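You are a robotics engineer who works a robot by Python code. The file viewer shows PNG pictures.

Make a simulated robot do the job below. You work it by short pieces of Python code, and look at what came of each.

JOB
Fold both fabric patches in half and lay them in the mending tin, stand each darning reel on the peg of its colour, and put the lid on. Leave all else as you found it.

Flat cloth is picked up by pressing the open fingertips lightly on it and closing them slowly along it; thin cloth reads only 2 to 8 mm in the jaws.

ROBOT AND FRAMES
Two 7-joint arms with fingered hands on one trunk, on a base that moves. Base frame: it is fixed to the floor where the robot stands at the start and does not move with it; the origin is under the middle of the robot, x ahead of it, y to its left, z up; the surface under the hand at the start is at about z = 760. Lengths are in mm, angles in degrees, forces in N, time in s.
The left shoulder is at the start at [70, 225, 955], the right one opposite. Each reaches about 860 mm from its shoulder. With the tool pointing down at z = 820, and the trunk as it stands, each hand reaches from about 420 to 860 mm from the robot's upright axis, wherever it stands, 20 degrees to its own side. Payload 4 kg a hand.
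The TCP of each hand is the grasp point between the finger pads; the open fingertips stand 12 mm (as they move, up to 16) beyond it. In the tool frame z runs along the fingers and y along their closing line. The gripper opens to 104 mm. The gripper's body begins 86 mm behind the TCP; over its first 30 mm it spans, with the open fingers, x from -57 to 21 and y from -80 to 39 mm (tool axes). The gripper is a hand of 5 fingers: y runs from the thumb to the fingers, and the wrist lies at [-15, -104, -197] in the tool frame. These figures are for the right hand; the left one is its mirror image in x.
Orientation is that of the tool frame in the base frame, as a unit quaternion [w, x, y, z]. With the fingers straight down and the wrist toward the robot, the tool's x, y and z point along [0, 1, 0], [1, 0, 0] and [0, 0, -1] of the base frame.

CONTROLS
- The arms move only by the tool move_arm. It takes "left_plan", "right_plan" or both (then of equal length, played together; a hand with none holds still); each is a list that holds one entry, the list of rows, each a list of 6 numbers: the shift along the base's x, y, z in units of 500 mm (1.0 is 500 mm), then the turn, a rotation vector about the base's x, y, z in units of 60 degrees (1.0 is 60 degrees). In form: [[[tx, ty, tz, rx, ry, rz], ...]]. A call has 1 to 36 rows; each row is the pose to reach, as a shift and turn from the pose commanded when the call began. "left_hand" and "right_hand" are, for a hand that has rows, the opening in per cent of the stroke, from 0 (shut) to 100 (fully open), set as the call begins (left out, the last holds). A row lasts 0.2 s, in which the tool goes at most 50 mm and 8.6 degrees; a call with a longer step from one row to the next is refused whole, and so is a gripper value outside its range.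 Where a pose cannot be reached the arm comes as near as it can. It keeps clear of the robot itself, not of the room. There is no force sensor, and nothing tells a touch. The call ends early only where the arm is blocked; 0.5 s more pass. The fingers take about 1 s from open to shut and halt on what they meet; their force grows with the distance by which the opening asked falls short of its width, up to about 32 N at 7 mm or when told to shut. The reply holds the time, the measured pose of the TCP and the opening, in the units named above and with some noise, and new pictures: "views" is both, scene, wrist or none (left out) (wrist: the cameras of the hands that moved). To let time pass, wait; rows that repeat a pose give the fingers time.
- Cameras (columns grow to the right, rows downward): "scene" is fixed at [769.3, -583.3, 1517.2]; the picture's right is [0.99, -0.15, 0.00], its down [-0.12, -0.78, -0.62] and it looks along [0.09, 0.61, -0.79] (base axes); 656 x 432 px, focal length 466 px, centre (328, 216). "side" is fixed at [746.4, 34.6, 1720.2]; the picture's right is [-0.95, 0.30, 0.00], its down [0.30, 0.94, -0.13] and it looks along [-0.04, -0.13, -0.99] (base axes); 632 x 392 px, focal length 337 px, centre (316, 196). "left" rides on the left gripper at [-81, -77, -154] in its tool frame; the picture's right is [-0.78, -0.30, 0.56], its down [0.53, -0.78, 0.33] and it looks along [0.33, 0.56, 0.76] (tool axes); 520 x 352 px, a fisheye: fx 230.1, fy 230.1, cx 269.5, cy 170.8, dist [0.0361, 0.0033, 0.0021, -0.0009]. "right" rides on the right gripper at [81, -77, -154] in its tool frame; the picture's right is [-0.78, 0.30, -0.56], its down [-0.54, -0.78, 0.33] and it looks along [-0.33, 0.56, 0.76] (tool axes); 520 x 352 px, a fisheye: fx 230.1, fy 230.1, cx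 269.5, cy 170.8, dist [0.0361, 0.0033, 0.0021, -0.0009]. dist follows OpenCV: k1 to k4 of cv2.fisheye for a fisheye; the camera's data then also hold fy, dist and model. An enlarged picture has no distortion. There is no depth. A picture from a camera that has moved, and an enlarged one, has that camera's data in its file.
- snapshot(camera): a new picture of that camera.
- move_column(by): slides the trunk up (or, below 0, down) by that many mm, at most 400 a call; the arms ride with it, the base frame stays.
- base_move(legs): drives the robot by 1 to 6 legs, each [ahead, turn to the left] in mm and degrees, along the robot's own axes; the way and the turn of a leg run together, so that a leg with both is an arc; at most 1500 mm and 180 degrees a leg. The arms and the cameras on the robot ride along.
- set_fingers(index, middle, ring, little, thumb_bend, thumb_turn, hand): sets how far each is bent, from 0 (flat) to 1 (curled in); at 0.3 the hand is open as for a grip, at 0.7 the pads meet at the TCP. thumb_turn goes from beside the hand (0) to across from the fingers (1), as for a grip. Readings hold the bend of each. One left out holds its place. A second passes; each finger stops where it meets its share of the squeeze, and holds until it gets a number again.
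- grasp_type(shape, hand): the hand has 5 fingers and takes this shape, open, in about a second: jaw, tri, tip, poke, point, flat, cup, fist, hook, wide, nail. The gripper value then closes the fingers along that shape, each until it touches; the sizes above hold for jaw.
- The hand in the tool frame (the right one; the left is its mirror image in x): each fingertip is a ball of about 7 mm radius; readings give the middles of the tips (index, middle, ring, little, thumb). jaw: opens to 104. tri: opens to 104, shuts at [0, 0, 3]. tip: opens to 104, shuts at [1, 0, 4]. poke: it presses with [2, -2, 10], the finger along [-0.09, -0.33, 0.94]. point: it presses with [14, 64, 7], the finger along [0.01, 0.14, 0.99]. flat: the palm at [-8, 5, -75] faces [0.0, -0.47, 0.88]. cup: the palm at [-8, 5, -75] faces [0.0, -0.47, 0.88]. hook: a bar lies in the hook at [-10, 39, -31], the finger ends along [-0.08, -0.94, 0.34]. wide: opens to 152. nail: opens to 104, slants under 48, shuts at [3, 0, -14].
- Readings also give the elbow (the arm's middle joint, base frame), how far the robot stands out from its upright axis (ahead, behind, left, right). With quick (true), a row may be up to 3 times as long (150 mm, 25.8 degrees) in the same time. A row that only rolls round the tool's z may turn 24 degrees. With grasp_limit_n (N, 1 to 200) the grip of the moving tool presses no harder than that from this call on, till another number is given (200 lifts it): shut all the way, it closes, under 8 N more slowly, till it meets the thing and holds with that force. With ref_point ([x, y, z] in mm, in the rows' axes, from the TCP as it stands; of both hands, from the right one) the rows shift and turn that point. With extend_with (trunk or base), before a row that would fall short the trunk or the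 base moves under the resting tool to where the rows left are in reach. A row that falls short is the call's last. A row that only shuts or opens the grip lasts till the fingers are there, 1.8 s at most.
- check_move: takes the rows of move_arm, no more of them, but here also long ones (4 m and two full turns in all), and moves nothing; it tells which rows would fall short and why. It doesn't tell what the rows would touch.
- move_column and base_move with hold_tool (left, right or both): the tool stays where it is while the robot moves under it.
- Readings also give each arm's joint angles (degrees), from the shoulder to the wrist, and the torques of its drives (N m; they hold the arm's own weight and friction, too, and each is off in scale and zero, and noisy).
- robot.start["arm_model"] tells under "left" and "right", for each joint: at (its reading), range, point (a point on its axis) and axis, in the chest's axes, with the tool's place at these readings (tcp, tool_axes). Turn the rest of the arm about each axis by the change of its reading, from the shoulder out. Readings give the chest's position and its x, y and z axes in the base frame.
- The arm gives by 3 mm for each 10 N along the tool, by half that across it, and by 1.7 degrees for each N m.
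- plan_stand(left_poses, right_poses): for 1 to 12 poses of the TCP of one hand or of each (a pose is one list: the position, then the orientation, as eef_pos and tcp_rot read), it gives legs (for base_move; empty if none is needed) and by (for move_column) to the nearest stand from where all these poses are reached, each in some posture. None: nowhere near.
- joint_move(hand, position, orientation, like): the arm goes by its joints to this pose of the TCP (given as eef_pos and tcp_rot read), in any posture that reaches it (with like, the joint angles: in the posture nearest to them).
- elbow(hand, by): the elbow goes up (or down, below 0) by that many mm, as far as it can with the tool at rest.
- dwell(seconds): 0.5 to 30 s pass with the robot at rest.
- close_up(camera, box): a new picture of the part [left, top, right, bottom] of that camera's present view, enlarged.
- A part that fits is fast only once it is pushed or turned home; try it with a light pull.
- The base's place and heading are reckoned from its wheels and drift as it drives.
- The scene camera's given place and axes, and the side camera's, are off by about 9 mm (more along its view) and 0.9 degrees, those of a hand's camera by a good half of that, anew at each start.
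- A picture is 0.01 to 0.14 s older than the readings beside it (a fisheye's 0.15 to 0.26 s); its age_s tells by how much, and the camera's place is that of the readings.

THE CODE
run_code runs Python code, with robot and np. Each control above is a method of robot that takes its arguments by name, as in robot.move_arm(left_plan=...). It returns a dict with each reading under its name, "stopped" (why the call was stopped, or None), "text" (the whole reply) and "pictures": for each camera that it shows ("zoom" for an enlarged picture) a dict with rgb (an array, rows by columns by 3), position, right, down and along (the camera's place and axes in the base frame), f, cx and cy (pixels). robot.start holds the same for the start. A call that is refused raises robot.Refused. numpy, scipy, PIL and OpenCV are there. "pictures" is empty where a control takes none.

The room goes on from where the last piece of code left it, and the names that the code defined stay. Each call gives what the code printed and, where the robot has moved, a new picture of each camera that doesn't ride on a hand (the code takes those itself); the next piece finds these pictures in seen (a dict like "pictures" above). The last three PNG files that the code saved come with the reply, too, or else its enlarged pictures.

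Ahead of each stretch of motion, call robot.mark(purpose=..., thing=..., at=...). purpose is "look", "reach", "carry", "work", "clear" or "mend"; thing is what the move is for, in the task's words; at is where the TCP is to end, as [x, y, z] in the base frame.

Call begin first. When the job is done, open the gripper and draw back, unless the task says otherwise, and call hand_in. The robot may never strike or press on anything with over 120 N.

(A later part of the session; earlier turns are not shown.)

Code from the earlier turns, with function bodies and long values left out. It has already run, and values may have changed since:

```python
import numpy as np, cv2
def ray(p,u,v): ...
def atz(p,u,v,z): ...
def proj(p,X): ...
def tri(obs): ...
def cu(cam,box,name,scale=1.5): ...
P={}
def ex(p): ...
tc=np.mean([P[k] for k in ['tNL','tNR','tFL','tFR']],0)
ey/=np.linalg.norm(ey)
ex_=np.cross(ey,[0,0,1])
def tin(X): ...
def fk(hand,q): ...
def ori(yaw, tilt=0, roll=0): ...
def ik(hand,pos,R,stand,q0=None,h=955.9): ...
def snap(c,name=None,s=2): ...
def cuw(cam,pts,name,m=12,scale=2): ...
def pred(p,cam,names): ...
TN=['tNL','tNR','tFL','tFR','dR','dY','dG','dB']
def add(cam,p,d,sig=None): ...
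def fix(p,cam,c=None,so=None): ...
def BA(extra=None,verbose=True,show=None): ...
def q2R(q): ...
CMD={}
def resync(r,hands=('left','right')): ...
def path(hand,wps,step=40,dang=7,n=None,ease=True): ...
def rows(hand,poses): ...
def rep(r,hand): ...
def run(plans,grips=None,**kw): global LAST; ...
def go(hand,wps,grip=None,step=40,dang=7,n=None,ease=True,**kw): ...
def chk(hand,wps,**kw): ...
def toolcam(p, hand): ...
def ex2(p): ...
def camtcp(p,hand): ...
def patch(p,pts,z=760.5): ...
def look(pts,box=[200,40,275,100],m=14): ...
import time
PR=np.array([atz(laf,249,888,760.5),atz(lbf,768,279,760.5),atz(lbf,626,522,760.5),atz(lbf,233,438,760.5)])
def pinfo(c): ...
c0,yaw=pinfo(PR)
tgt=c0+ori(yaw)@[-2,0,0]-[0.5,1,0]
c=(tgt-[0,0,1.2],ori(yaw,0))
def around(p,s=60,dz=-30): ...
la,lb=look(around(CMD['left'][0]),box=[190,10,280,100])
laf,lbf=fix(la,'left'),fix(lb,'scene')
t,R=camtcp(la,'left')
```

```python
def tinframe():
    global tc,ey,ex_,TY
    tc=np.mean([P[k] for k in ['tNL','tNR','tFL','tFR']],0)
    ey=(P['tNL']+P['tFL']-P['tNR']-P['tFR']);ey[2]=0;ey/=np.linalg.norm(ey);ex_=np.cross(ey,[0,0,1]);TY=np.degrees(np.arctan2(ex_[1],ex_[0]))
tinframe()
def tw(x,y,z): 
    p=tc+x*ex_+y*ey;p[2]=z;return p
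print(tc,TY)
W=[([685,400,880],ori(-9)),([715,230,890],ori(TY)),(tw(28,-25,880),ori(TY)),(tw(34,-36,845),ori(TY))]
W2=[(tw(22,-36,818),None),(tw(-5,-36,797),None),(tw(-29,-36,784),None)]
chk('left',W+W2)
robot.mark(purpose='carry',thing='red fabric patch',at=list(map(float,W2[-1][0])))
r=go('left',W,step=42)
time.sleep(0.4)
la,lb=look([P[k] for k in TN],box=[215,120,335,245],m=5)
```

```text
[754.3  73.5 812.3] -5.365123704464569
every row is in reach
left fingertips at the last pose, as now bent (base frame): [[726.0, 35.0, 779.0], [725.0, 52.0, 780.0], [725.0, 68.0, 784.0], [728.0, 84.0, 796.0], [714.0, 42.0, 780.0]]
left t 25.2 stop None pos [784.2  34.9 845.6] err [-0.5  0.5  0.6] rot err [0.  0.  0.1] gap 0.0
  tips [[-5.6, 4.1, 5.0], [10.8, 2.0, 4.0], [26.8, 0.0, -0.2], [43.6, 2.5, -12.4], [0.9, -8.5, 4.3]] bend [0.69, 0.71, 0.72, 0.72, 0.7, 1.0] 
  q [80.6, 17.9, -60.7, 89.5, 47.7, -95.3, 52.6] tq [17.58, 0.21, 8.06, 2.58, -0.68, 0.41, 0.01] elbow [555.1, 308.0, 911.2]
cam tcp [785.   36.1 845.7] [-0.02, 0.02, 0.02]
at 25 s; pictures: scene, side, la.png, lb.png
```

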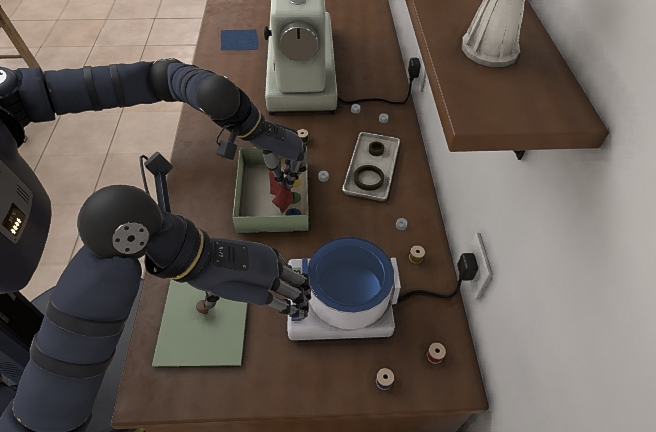

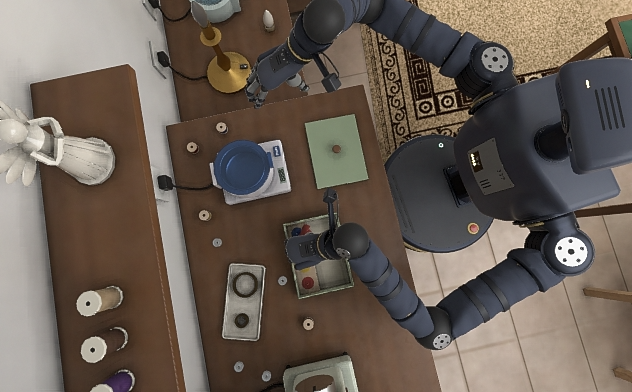

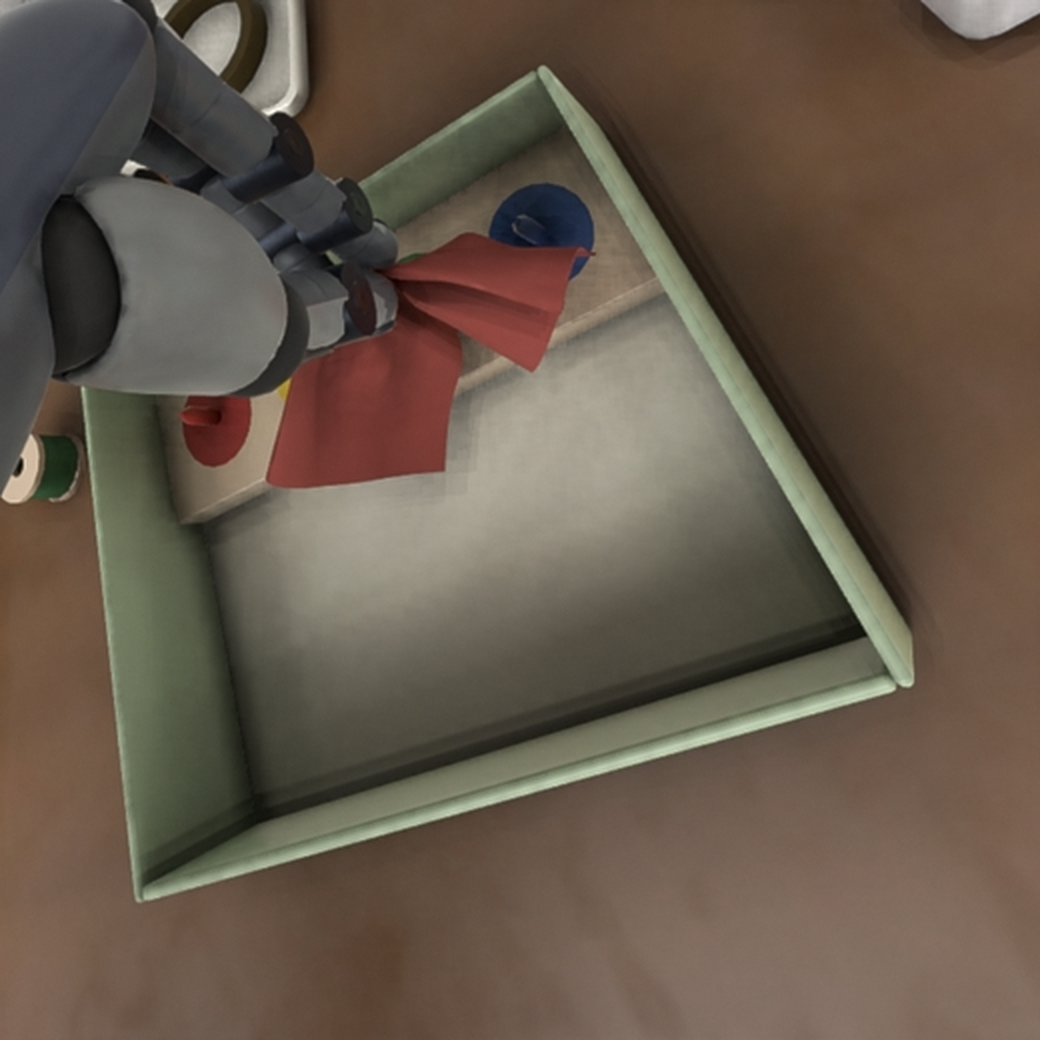

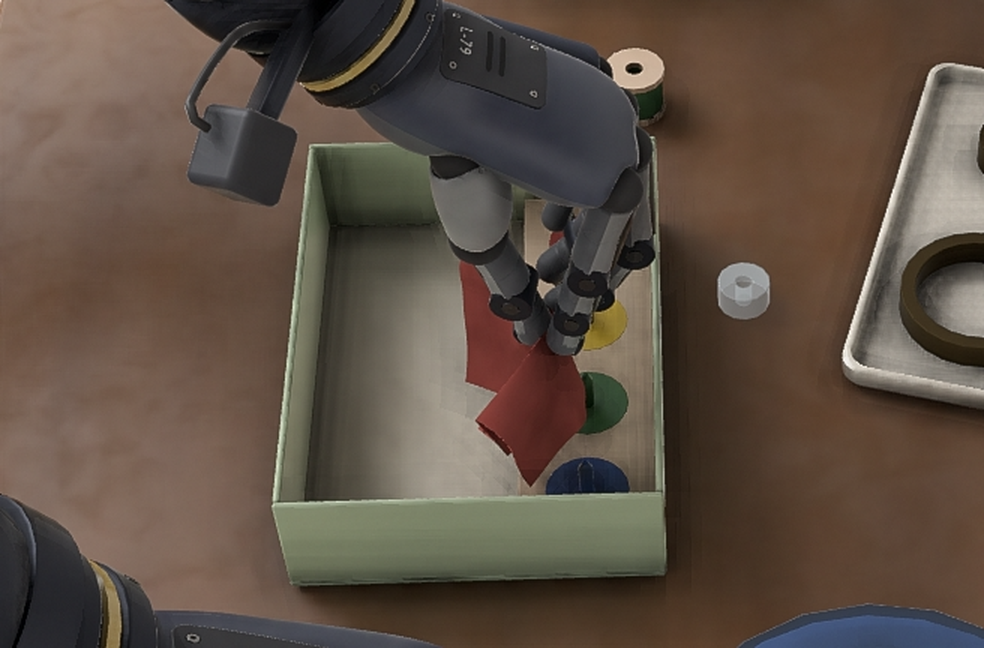

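```python
lt1=la
r=go('left',W2,step=12)
time.sleep(0.4)
la,lb=look([tw(x,y,770) for x in(-65,40) for y in(-95,40)],box=[225,135,315,235],m=5)
```

```text
left t 27.8 stop None pos [722.4  40.2 784.4] err [ 0.4 -0.1  0.4] rot err [0.  0.  0.1] gap 0.0
  tips [[-5.6, 4.1, 5.0], [10.8, 2.0, 4.0], [26.8, 0.0, -0.2], [43.6, 2.5, -12.4], [0.9, -8.5, 4.3]] bend [0.69, 0.71, 0.72, 0.72, 0.7, 1.0] 
  q [71.5, 23.3, -62.9, 106.4, 43.0, -97.6, 61.7] tq [15.69, 0.08, 7.92, 2.35, -0.68, 0.19, -0.04] elbow [533.5, 341.3, 864.1]
cam tcp [721.4  41.5 783.5] [-0.01, 0.07, -0.16]
at 28 s; pictures: scene, side, la.png, lb.png
```

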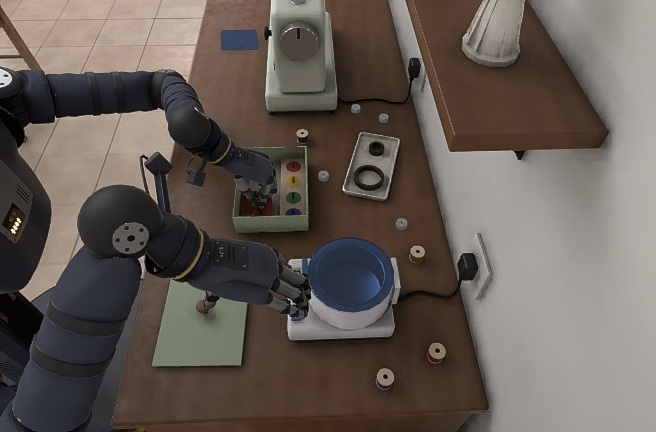

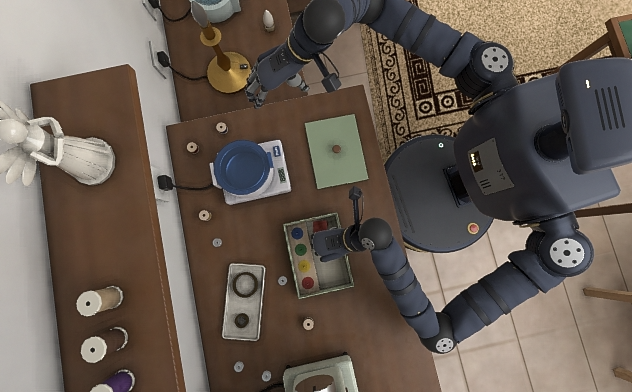

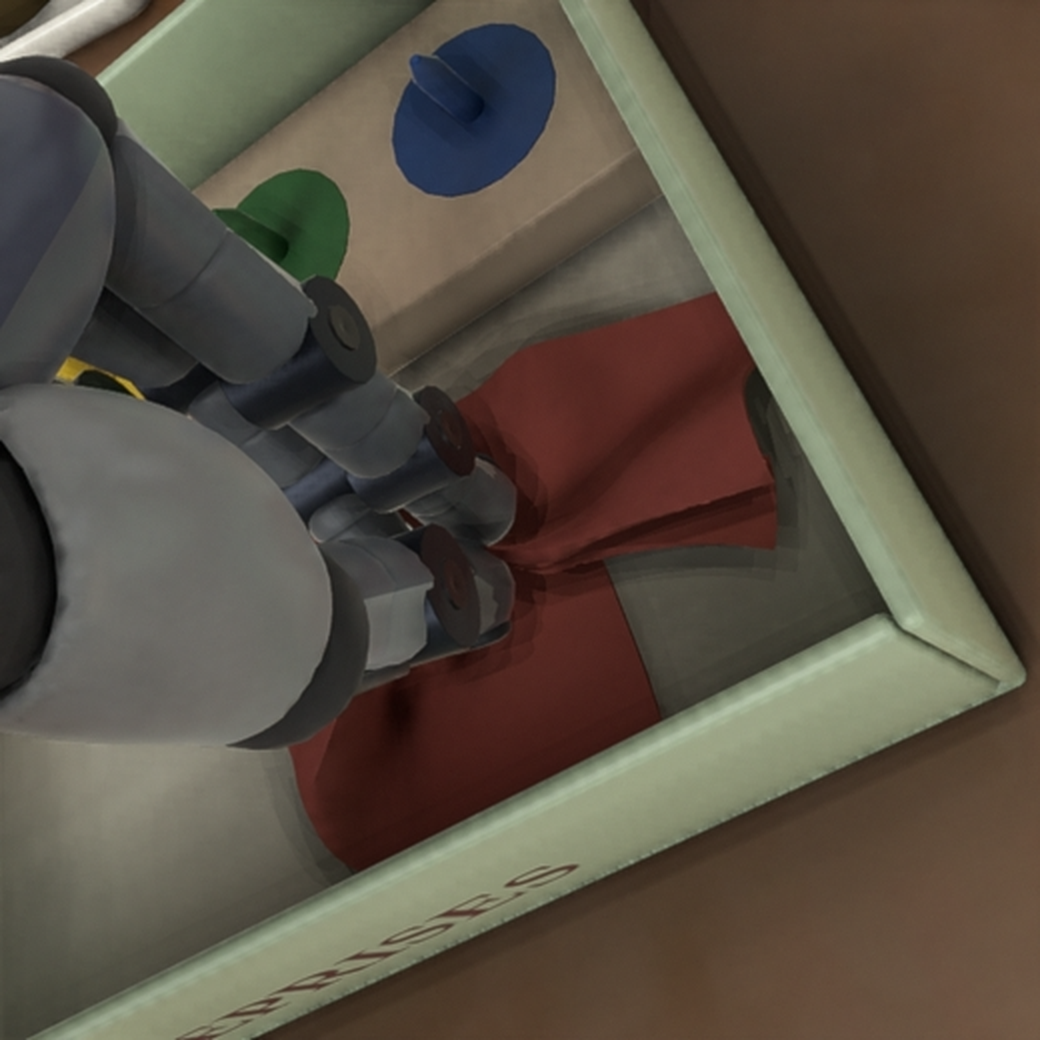

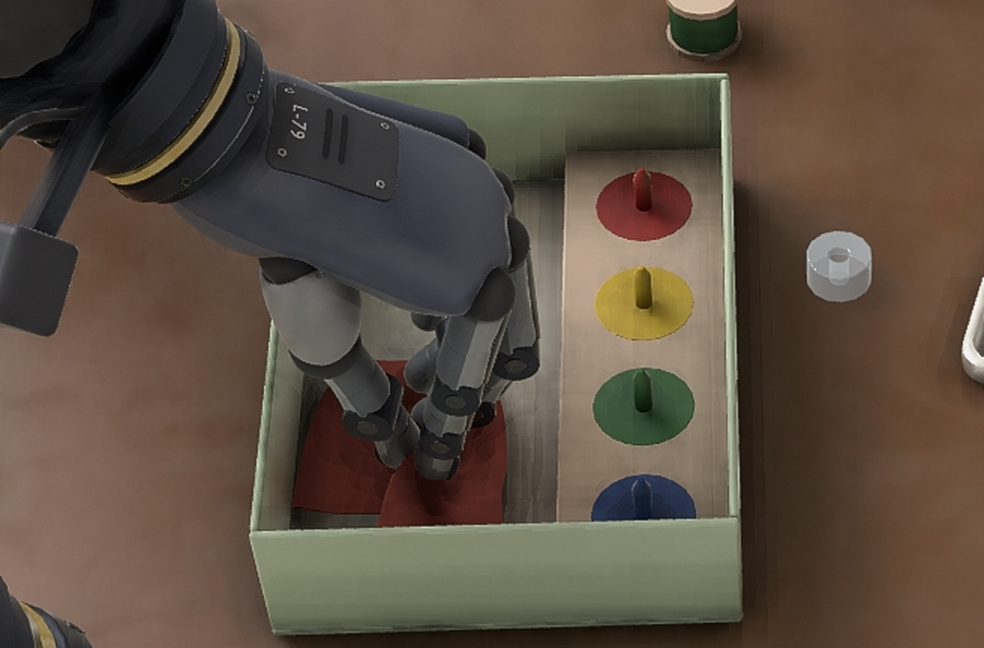

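```python
robot.mark(purpose='mend',thing='red fabric patch (lay it in again over the rim)',at=list(map(float,tw(0,-36,786))))
W=[(tw(-28,-36,825),None),(tw(-45,-36,868),None),(tw(-100,-36,868),None),(tw(-112,-36,838),None),(tw(-85,-36,829),None),(tw(-48,-36,828),None)]
r=go('left',W,step=24)
time.sleep(0.4)
la,lb=look([tw(x,y,790) for x in(-110,20) for y in(-95,30)],box=[210,130,310,235],m=5)
```

```text
left t 30.8 stop None pos [702.8  41.4 826.2] err [-0.3 -0.7 -1.8] rot err [0.1 0.1 0.1] gap 0.0
  tips [[-5.6, 4.1, 5.0], [10.8, 2.0, 4.0], [26.8, 0.0, -0.2], [43.6, 2.5, -12.4], [0.9, -8.5, 4.3]] bend [0.69, 0.71, 0.72, 0.72, 0.7, 1.0] 
  q [86.8, 27.2, -73.1, 108.9, 56.6, -94.3, 69.8] tq [15.99, -0.09, 8.34, 1.1, -0.9, 0.16, 0.03] elbow [538.1, 359.6, 941.3]
cam tcp [706.4  42.5 827.7] [-0.07, -0.01, -0.02]
at 31 s; pictures: scene, side, la.png, lb.png
```

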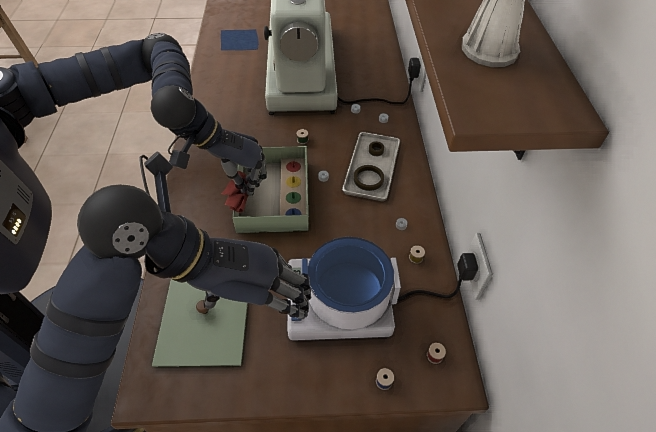

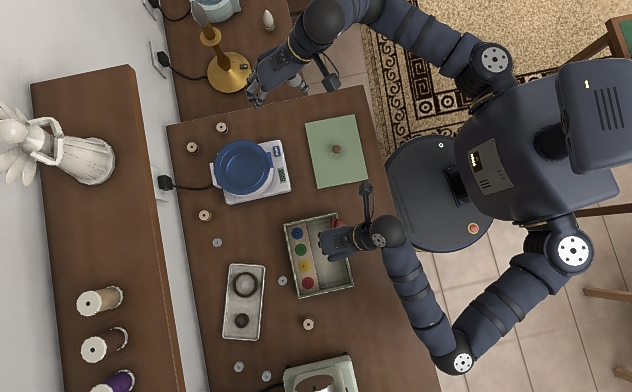

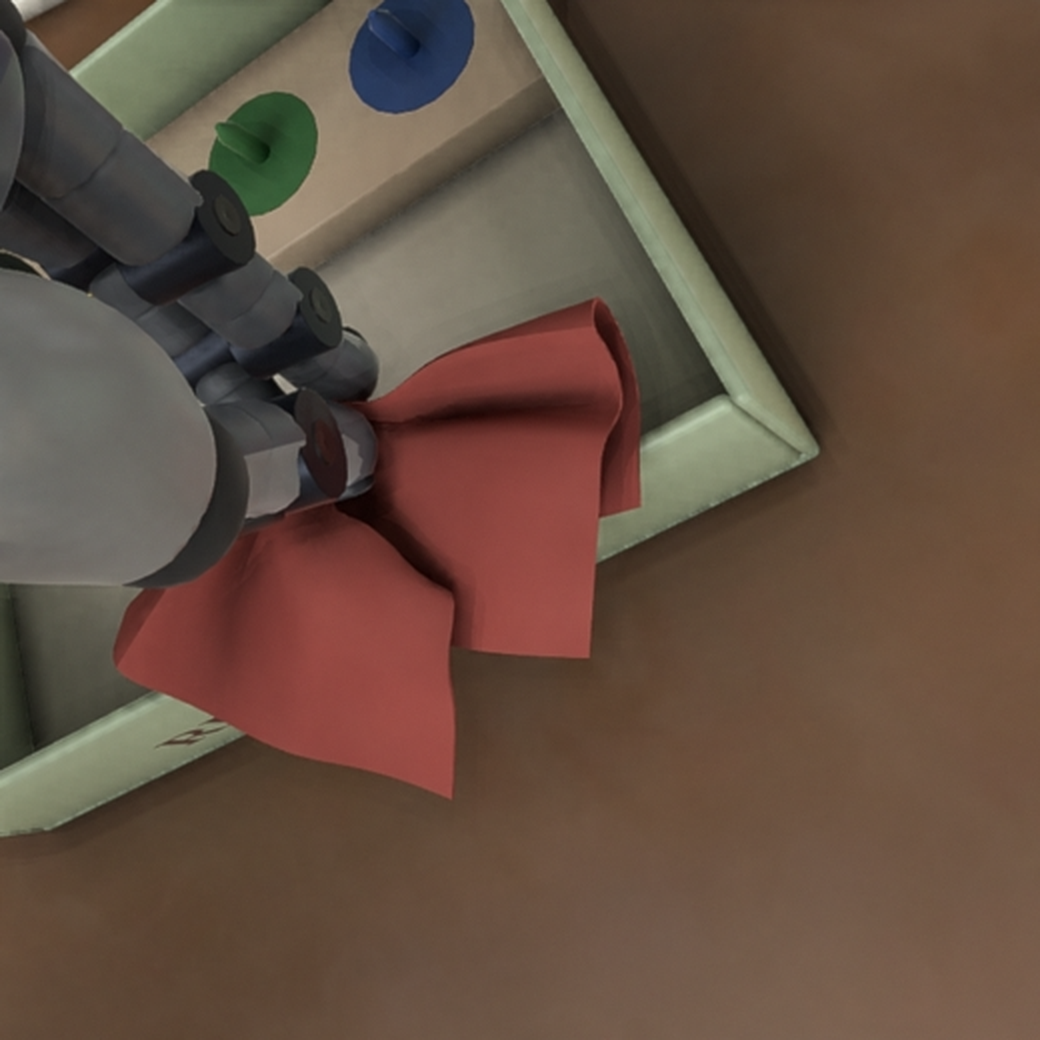

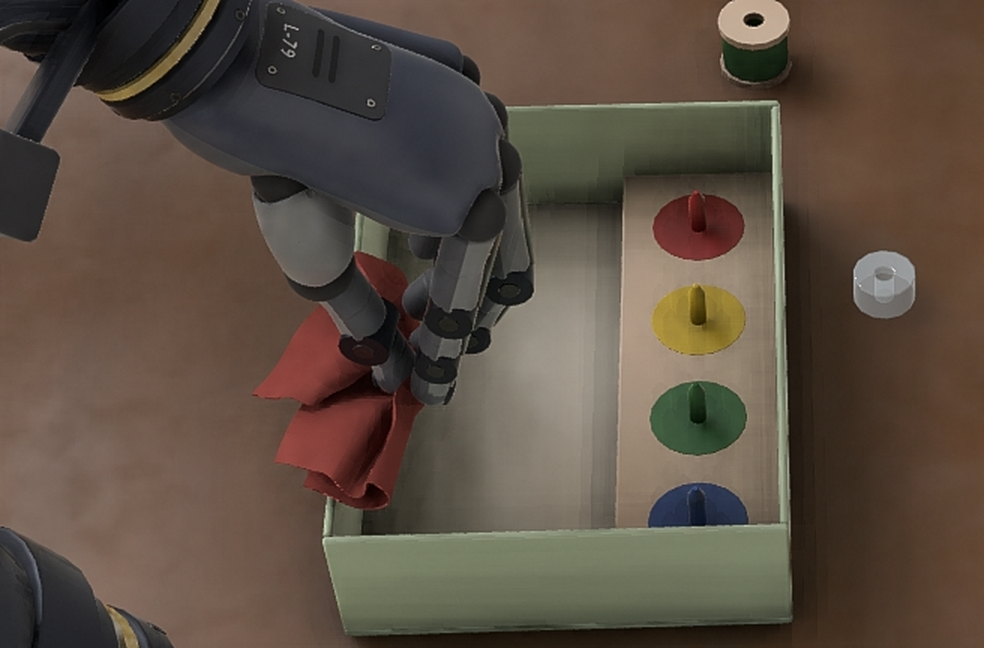

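```python
robot.mark(purpose='carry',thing='red fabric patch',at=list(map(float,tw(2,-36,782))))
r=go('left',[(tw(-18,-36,815),None),(tw(4,-36,796),None),(tw(1,-36,782),None)],step=14)
time.sleep(0.4)
TV=[tw(x,y,770) for x in(-65,30) for y in(-95,40)]
la,lb=look(TV,box=[225,135,315,235],m=5)
```

```text
left t 32.9 stop None pos [752.7  38.3 783.2] err [0.8 0.8 1.2] rot err [ 0.1 -0.1  0.1] gap 0.0
  tips [[-5.6, 4.1, 5.0], [10.8, 2.0, 4.0], [26.8, 0.0, -0.2], [43.6, 2.5, -12.4], [0.9, -8.5, 4.3]] bend [0.69, 0.71, 0.72, 0.72, 0.7, 1.0] 
  q [83.2, 25.1, -76.7, 99.2, 51.6, -85.9, 65.3] tq [15.64, 0.45, 7.93, 1.54, -0.77, 0.09, -0.01] elbow [540.6, 347.5, 921.6]
cam tcp [753.   38.5 783.5] [-0.08, -0.12, -0.01]
at 33 s; pictures: scene, side, la.png, lb.png
```

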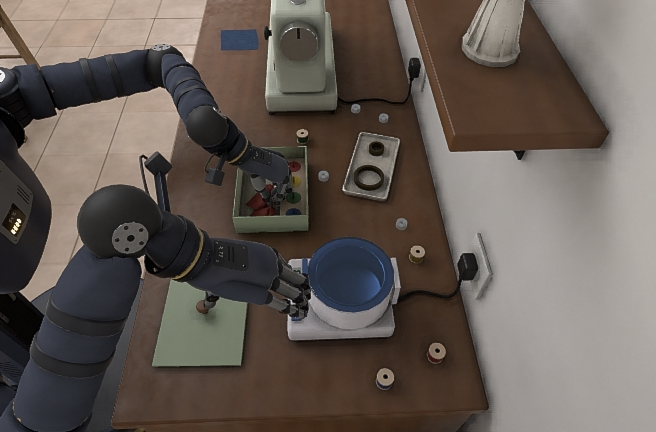

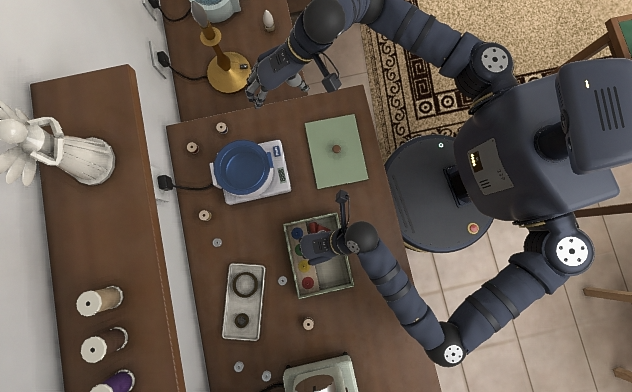

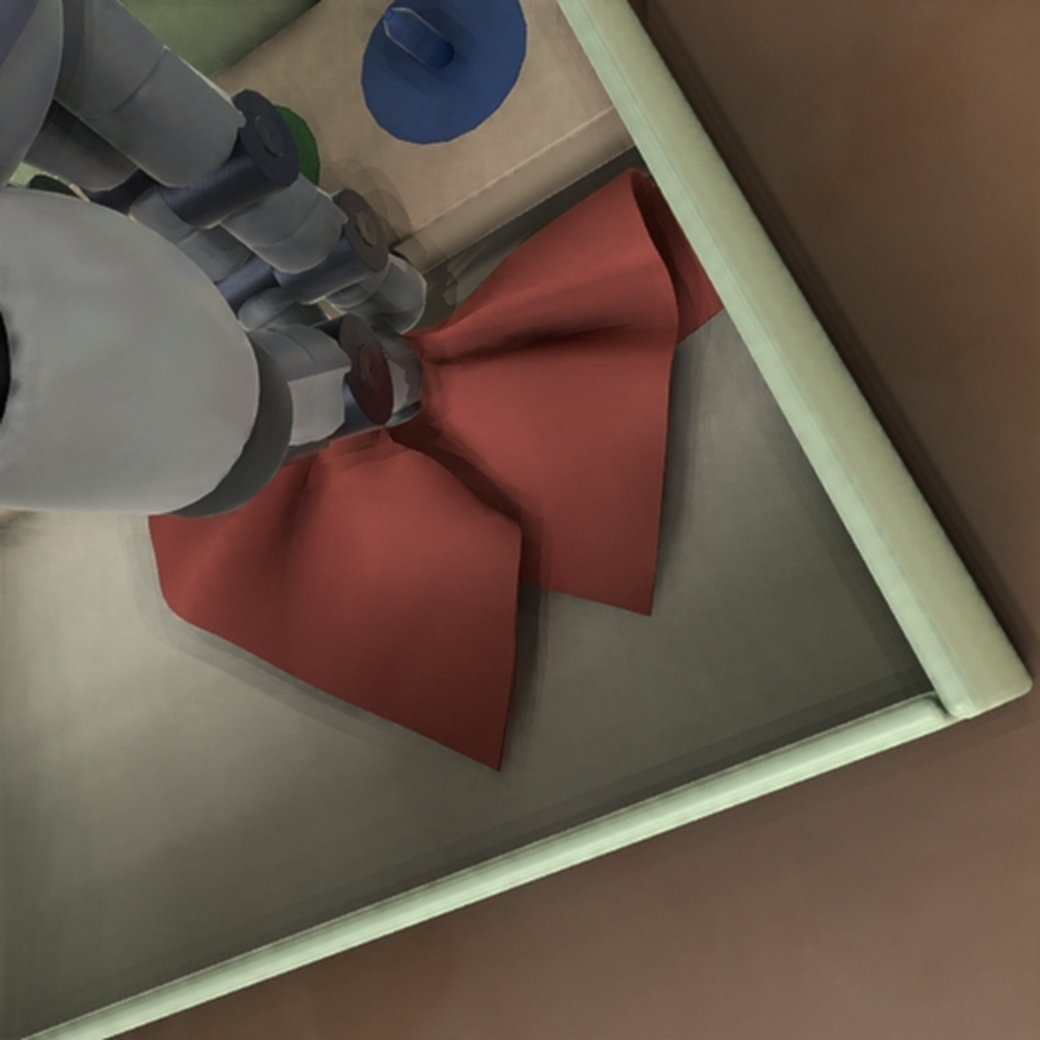

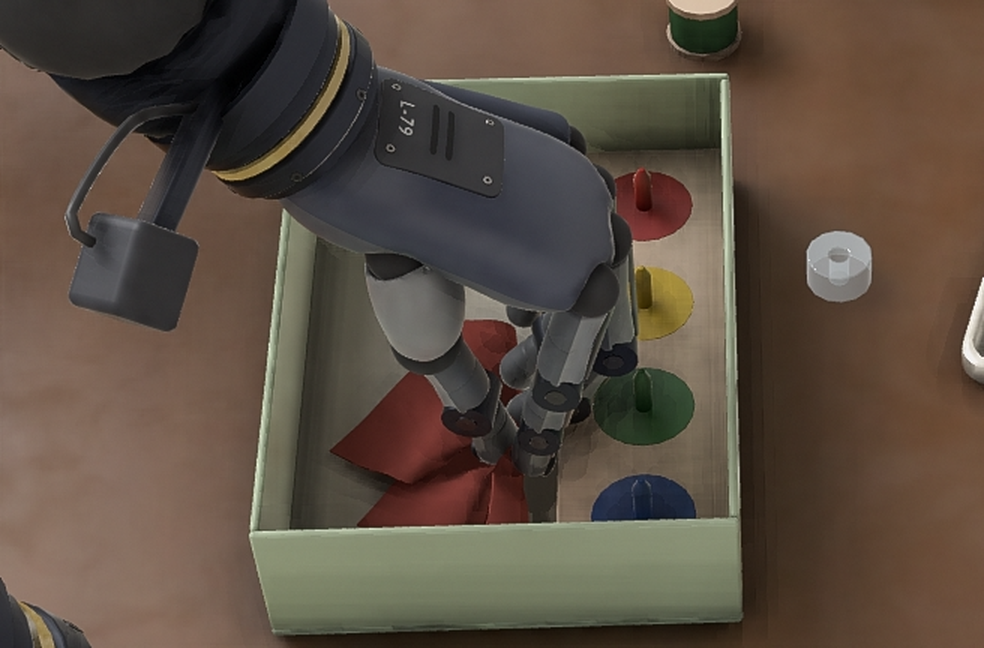

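```python
robot.mark(purpose='clear',thing='red fabric patch',at=list(map(float,tw(-10,-10,860))))
ps=[(tw(-3,-36,785),ori(TY)),(tw(-4,-36,787),ori(TY)),(tw(-4,-36,792),ori(TY)),(tw(-4,-36,803),ori(TY)),(tw(-4,-34,820),ori(TY)),(tw(-6,-25,842),ori(TY)),(tw(-10,-10,860),ori(TY))]
r=run({'left':ps},{'left':18})
time.sleep(1.0)
la,lb=look(TV,box=[225,135,315,235],m=5)
```

```text
left t 34.8 stop None pos [742.7  64.8 859.2] err [-0.7  0.4 -0.8] rot err [0.  0.  0.1] gap 18.2
  tips [[-6.8, 16.0, 4.5], [10.4, 17.0, 3.8], [28.8, 16.9, -0.3], [42.9, 19.1, -12.4], [0.1, -17.9, 2.3]] bend [0.62, 0.63, 0.63, 0.63, 0.63, 1.0] 
  q [89.6, 28.4, -71.6, 101.1, 59.4, -91.7, 61.8] tq [16.94, -0.55, 8.58, 0.3, -0.71, 0.17, -0.06] elbow [535.4, 366.9, 959.0]
cam tcp [744.3  65.9 860.4] [-0.08, -0.06, -0.03]
at 35 s; pictures: scene, side, la.png, lb.png
```

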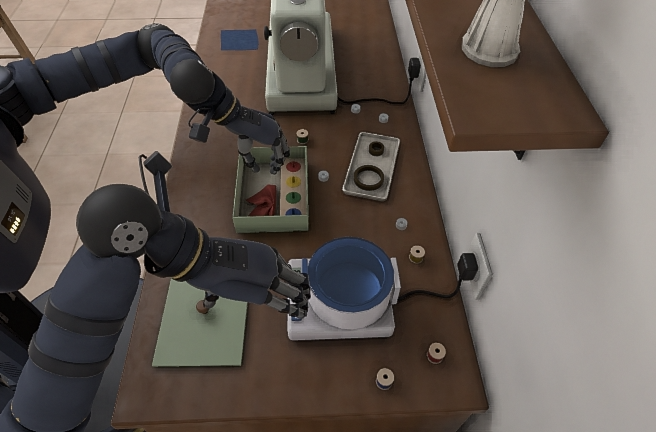

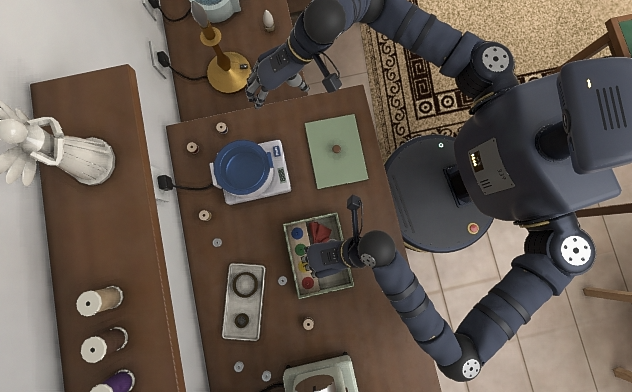

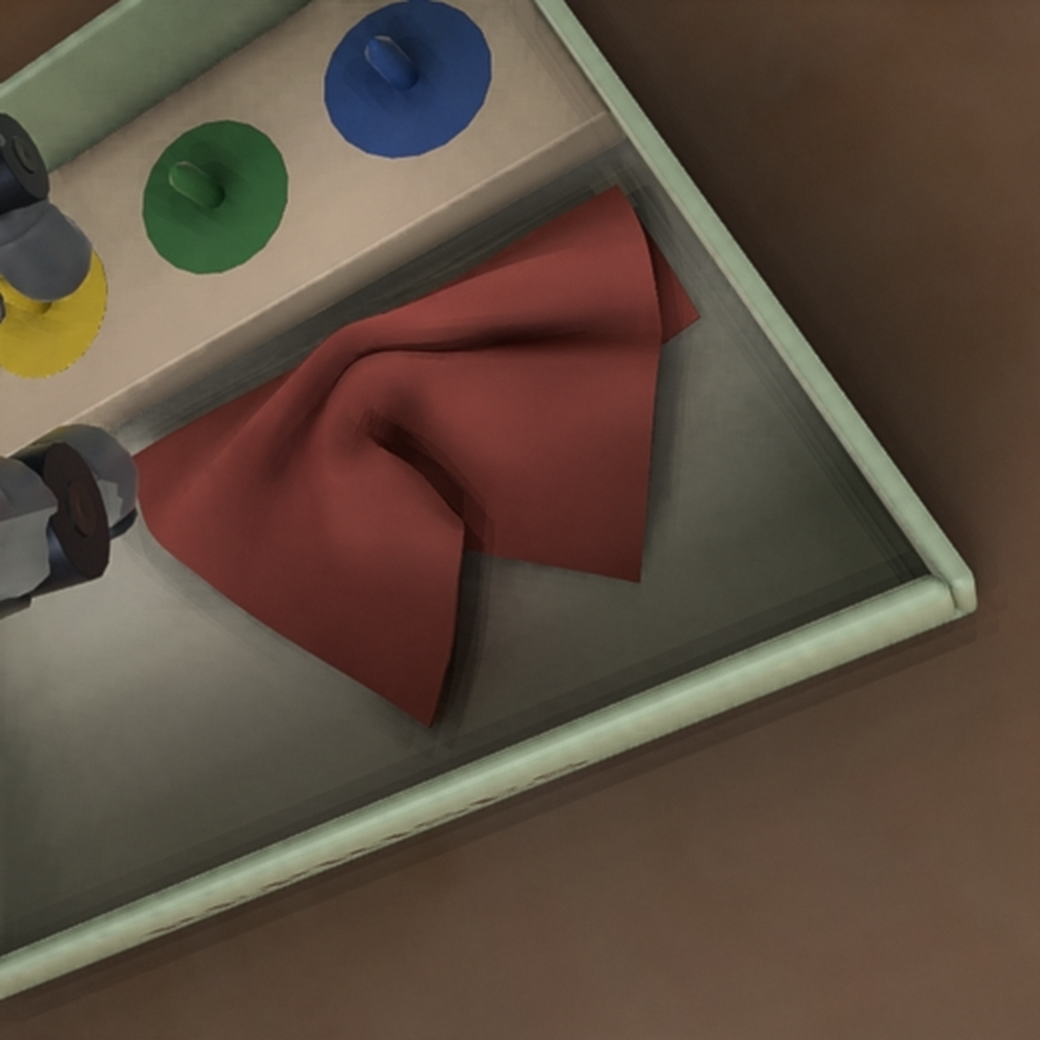

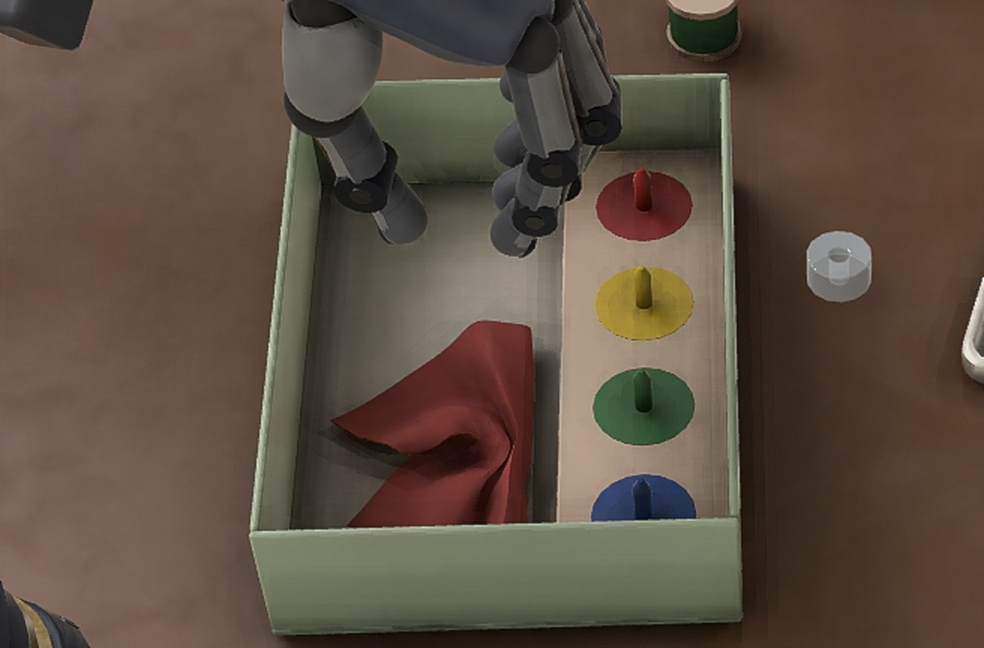

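```python
la0,lb0=la,lb
r=robot.dwell(seconds=3);LAST=r
la,lb=look(TV,box=[235,165,300,225],m=5)
sa=cu('side',[290,205,350,260],'sa')
laf=fix(la0,'left')
for n,(u,v),z in [('NL',(430,727),772),('NR',(640,582),768),('FR',(700,318),767),('foldR',(620,187),772),('foldL',(138,456),772),('L2',(150,530),775),('pleat',(465,520),778),('ridge',(365,335),782)]:
    print(n,tin(atz(laf,u,v,z)))
print(tin(tri([(laf,430,727),(fix(lb0,'scene'),331,420)])[0]),tin(tri([(laf,465,520),(fix(lb0,'scene'),405,452)])[0]))
```

```text
cam tcp [744.5  65.4 860.3] [-0.04, -0.03, -0.01]
NL [-61.3 -14.3 772. ]
NR [-53.4 -56.4 768. ]
FR [-19.5 -87.2 767. ]
foldR [  6.  -88.4 772. ]
foldL [  5.5  19.4 772. ]
L2 [-10.2  21.2 775. ]
pleat [-35.  -37.1 778. ]
ridge [  1.  -36.8 782. ]
[-61.  -11.9 763.3] [-34.3 -36.4 774.4]
at 38 s; pictures: scene, side, la.png, lb.png, sa.png
```

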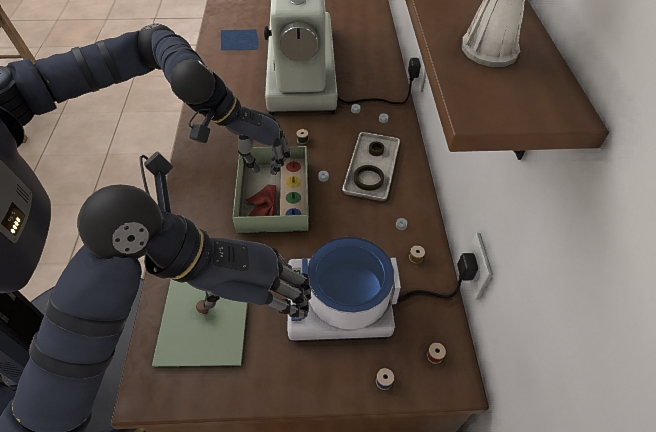

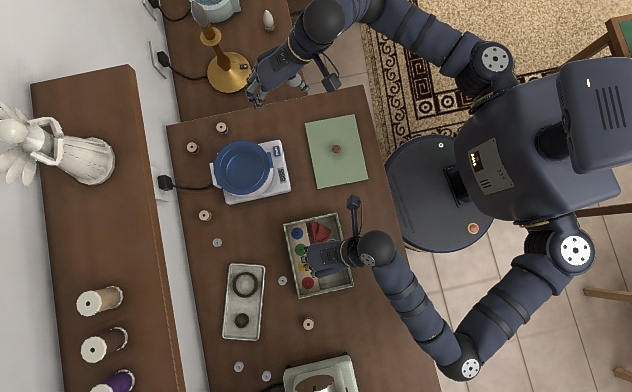

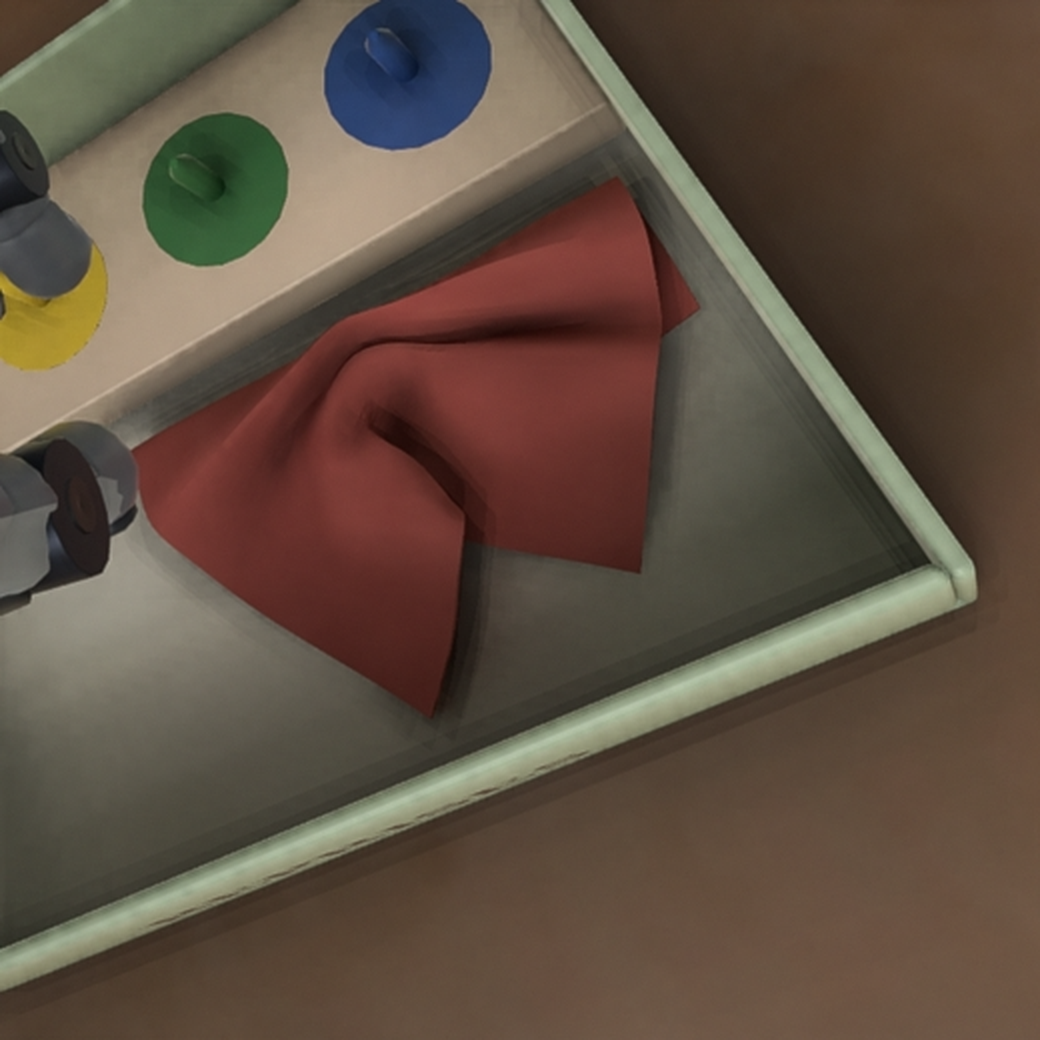

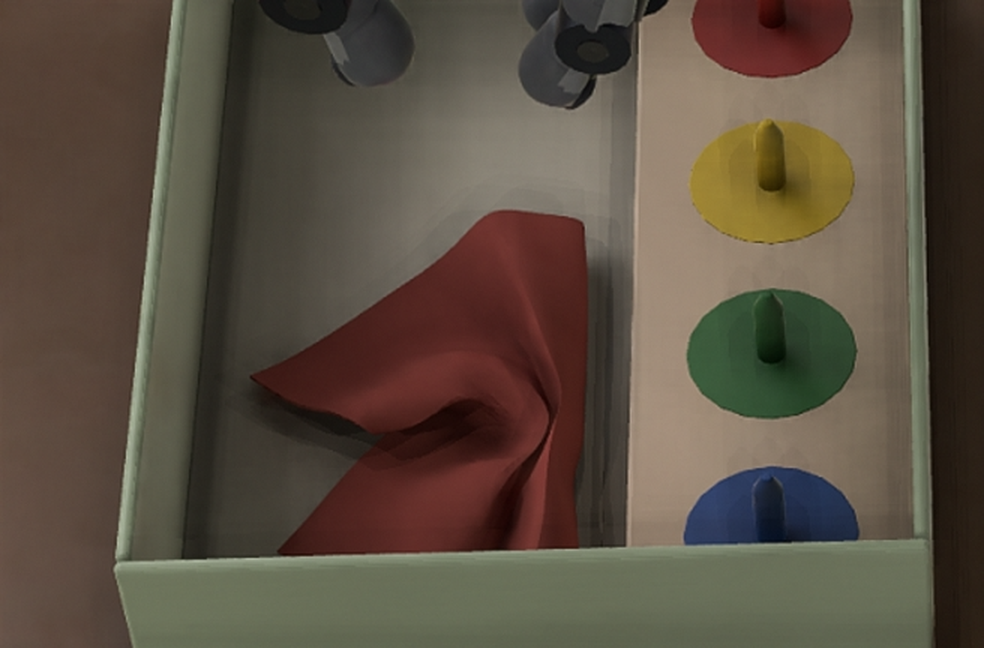

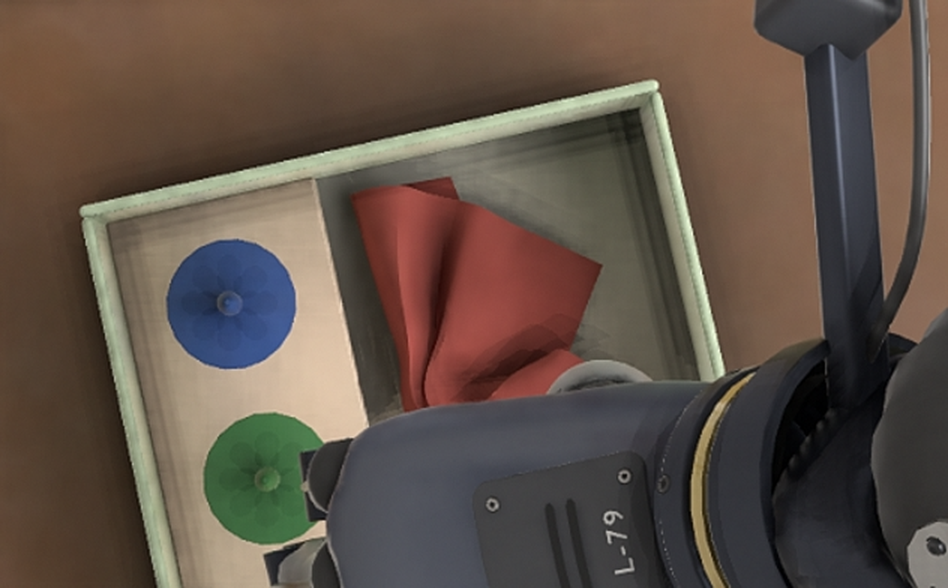

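```python
robot.mark(purpose='mend',thing='red fabric patch (take it by a corner to refold it)',at=list(map(float,tw(-44,-17,822))))
r=robot.grasp_type(shape='tip',hand='left');LAST=r;rep(r,'left')
W=[(tw(-35,-15,850),ori(TY-60)),(tw(-44,-17,826),ori(TY-88))]
chk('left',W+[(tw(-44,-17,773),None)])
r=go('left',W,grip=22,step=30,dang=8,grasp_limit_n=200)
time.sleep(0.4)
la,lb=look([tw(x,y,770) for x in(-70,20) for y in(-95,30)],box=[215,120,325,235],m=5)
```

```text
left t 38.7 stop None pos [742.9  64.4 859.1] err [-0.5 -0.  -0.9] rot err [0.  0.  0.1] gap 99.2
  tips [[0.6, 57.6, 2.8], [9.3, -3.3, -43.8], [24.7, -6.8, -52.6], [36.0, -8.9, -58.6], [0.2, -58.3, 2.2]] bend [0.3, 0.91, 0.93, 0.94, 0.33, 0.98] 
  q [89.7, 28.4, -71.6, 101.0, 59.4, -91.7, 61.8] tq [16.63, -0.12, 8.6, 0.57, -0.79, 0.25, -0.04] elbow [535.4, 366.9, 959.0]
every row is in reach
left fingertips at the last pose, as now bent (base frame): [[706.0, 3.0, 770.0], [718.0, 64.0, 817.0], [735.0, 67.0, 825.0], [746.0, 68.0, 832.0], [713.0, 120.0, 771.0]]
left t 42.1 stop None pos [709.4  60.5 826.2] err [ 0.5 -0.2  0.2] rot err [ 0.   0.1 -0.2] gap 24.6
  tips [[0.0, 18.4, 4.0], [8.7, -4.2, -46.8], [24.7, -6.9, -56.6], [37.2, -7.8, -61.9], [-0.4, -20.1, 2.2]] bend [0.61, 0.93, 0.95, 0.96, 0.61, 1.0] 
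  q [78.8, 29.3, -60.5, 84.1, 101.6, -84.5, -40.0] tq [17.82, 0.06, 8.28, 1.83, 0.46, 0.37, -0.02] elbow [528.0, 372.8, 909.7]
cam tcp [708.5  61.6 825.9] [0.07, -0.11, 0.04]
at 42 s; pictures: scene, side, la.png, lb.png
```

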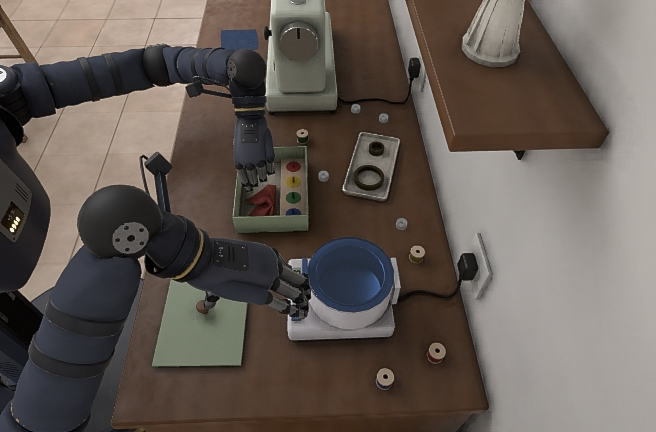

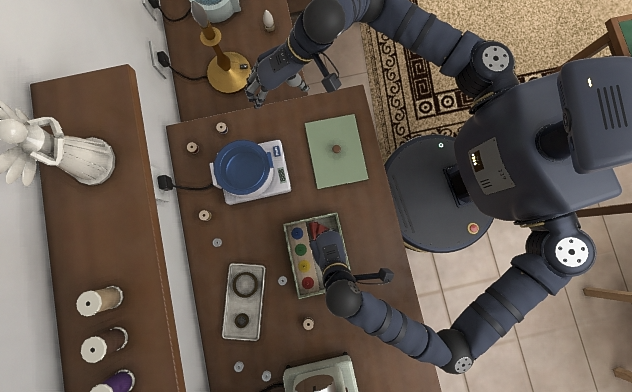

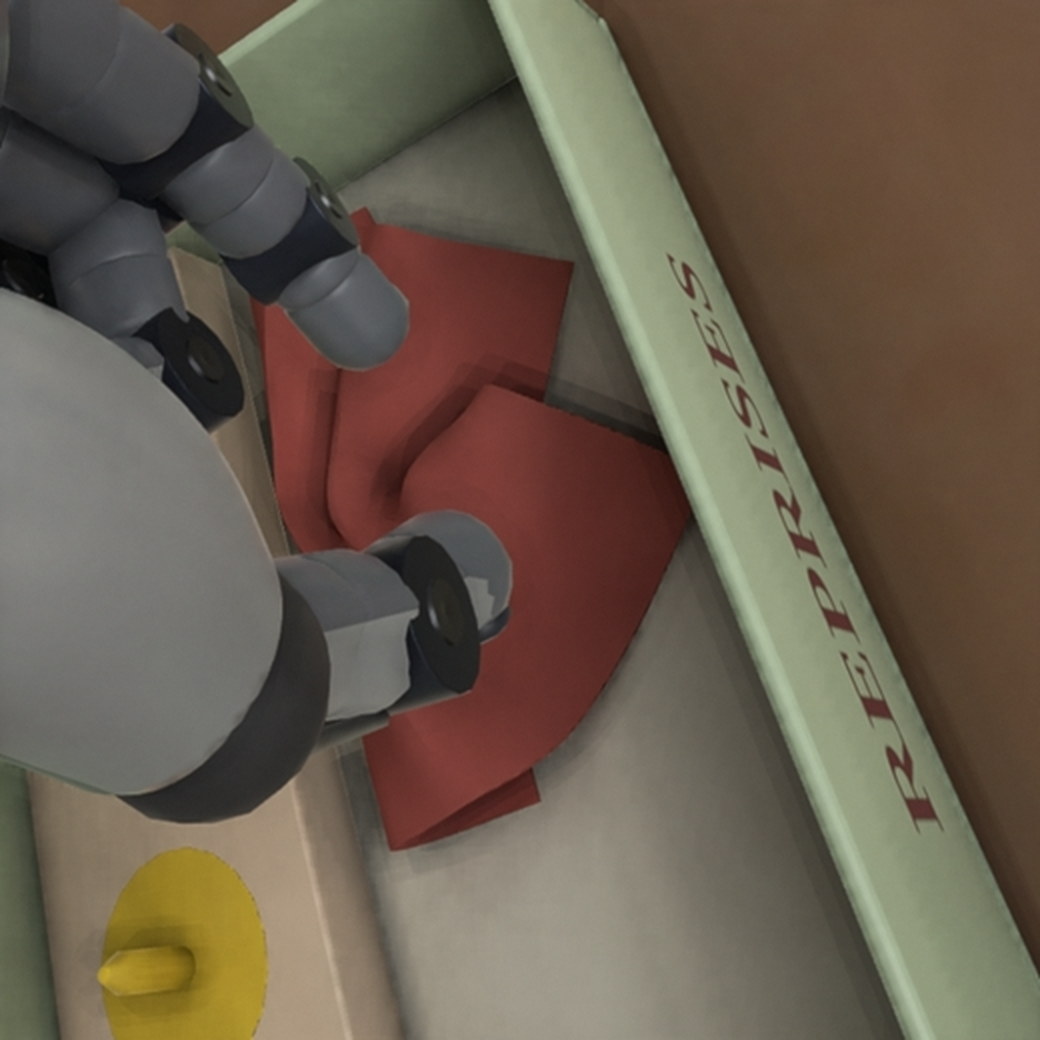

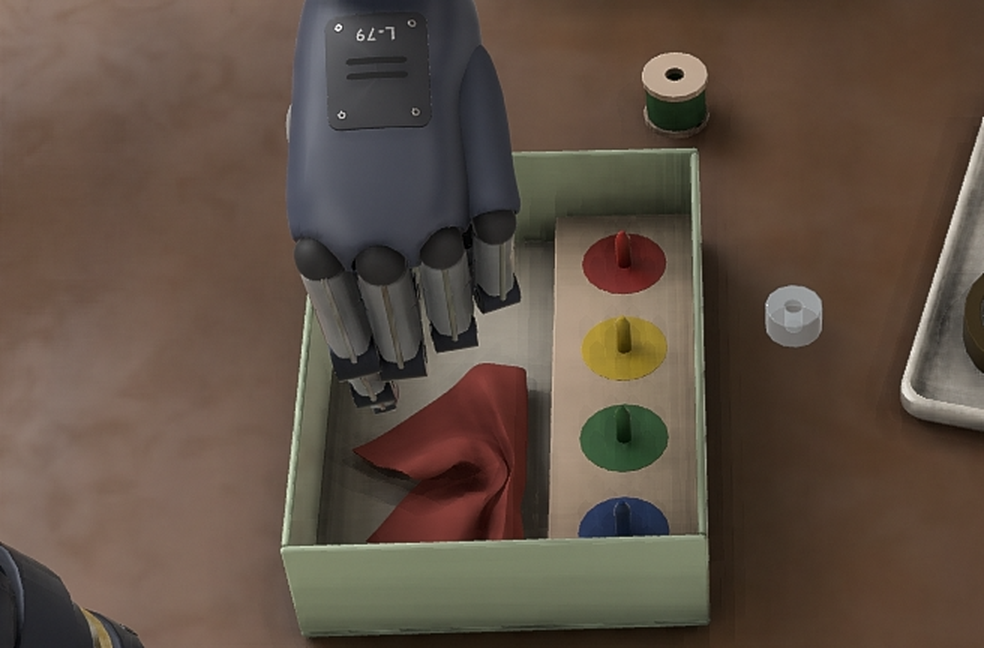

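```python
laf,l0f=fix(la,'left'),fix(la0,'left');lbf=fix(lb,'scene')
print('pleat',tin(tri([(laf,492,383),(l0f,465,520)])[0]),'NR',tin(tri([(laf,574,262),(l0f,640,582)])[0]),'FR',tin(tri([(laf,364,208),(l0f,700,318)])[0]))
print('FL',tin(atz(laf,540,800,764)),'left edge',[tin(atz(laf,u,v,z)) for u,v,z in [(690,520,765),(650,600,766),(600,690,768)]])
print('raised edge',[tin(tri([(laf,600,425),(l0f,452,640)])[0]),tri([(laf,600,425),(l0f,452,640)])[1]],'NR edge',tin(atz(laf,545,400,764)))
print('floor',tin(tri([(laf,518,77),(fix(sa,'side'),637,112)])[0]))
```

```text
pleat [-37.7 -37.9 777.2] NR [-54.8 -56.4 764.1] FR [-20.9 -87.7 765.5]
FL [-20.   19.1 764. ] left edge [array([-58.7,  -8.6, 765. ]), array([-48.5,  -0.1, 766. ]), array([-36.9,   9.1, 768. ])]
raised edge [array([-52. , -25.1, 772.9]), [1.6, 1.6]] NR edge [-43.1 -37.3 764. ]
floor [-66.6 -92.8 771.8]
at 42 s; pictures: none, as the robot has not moved
```

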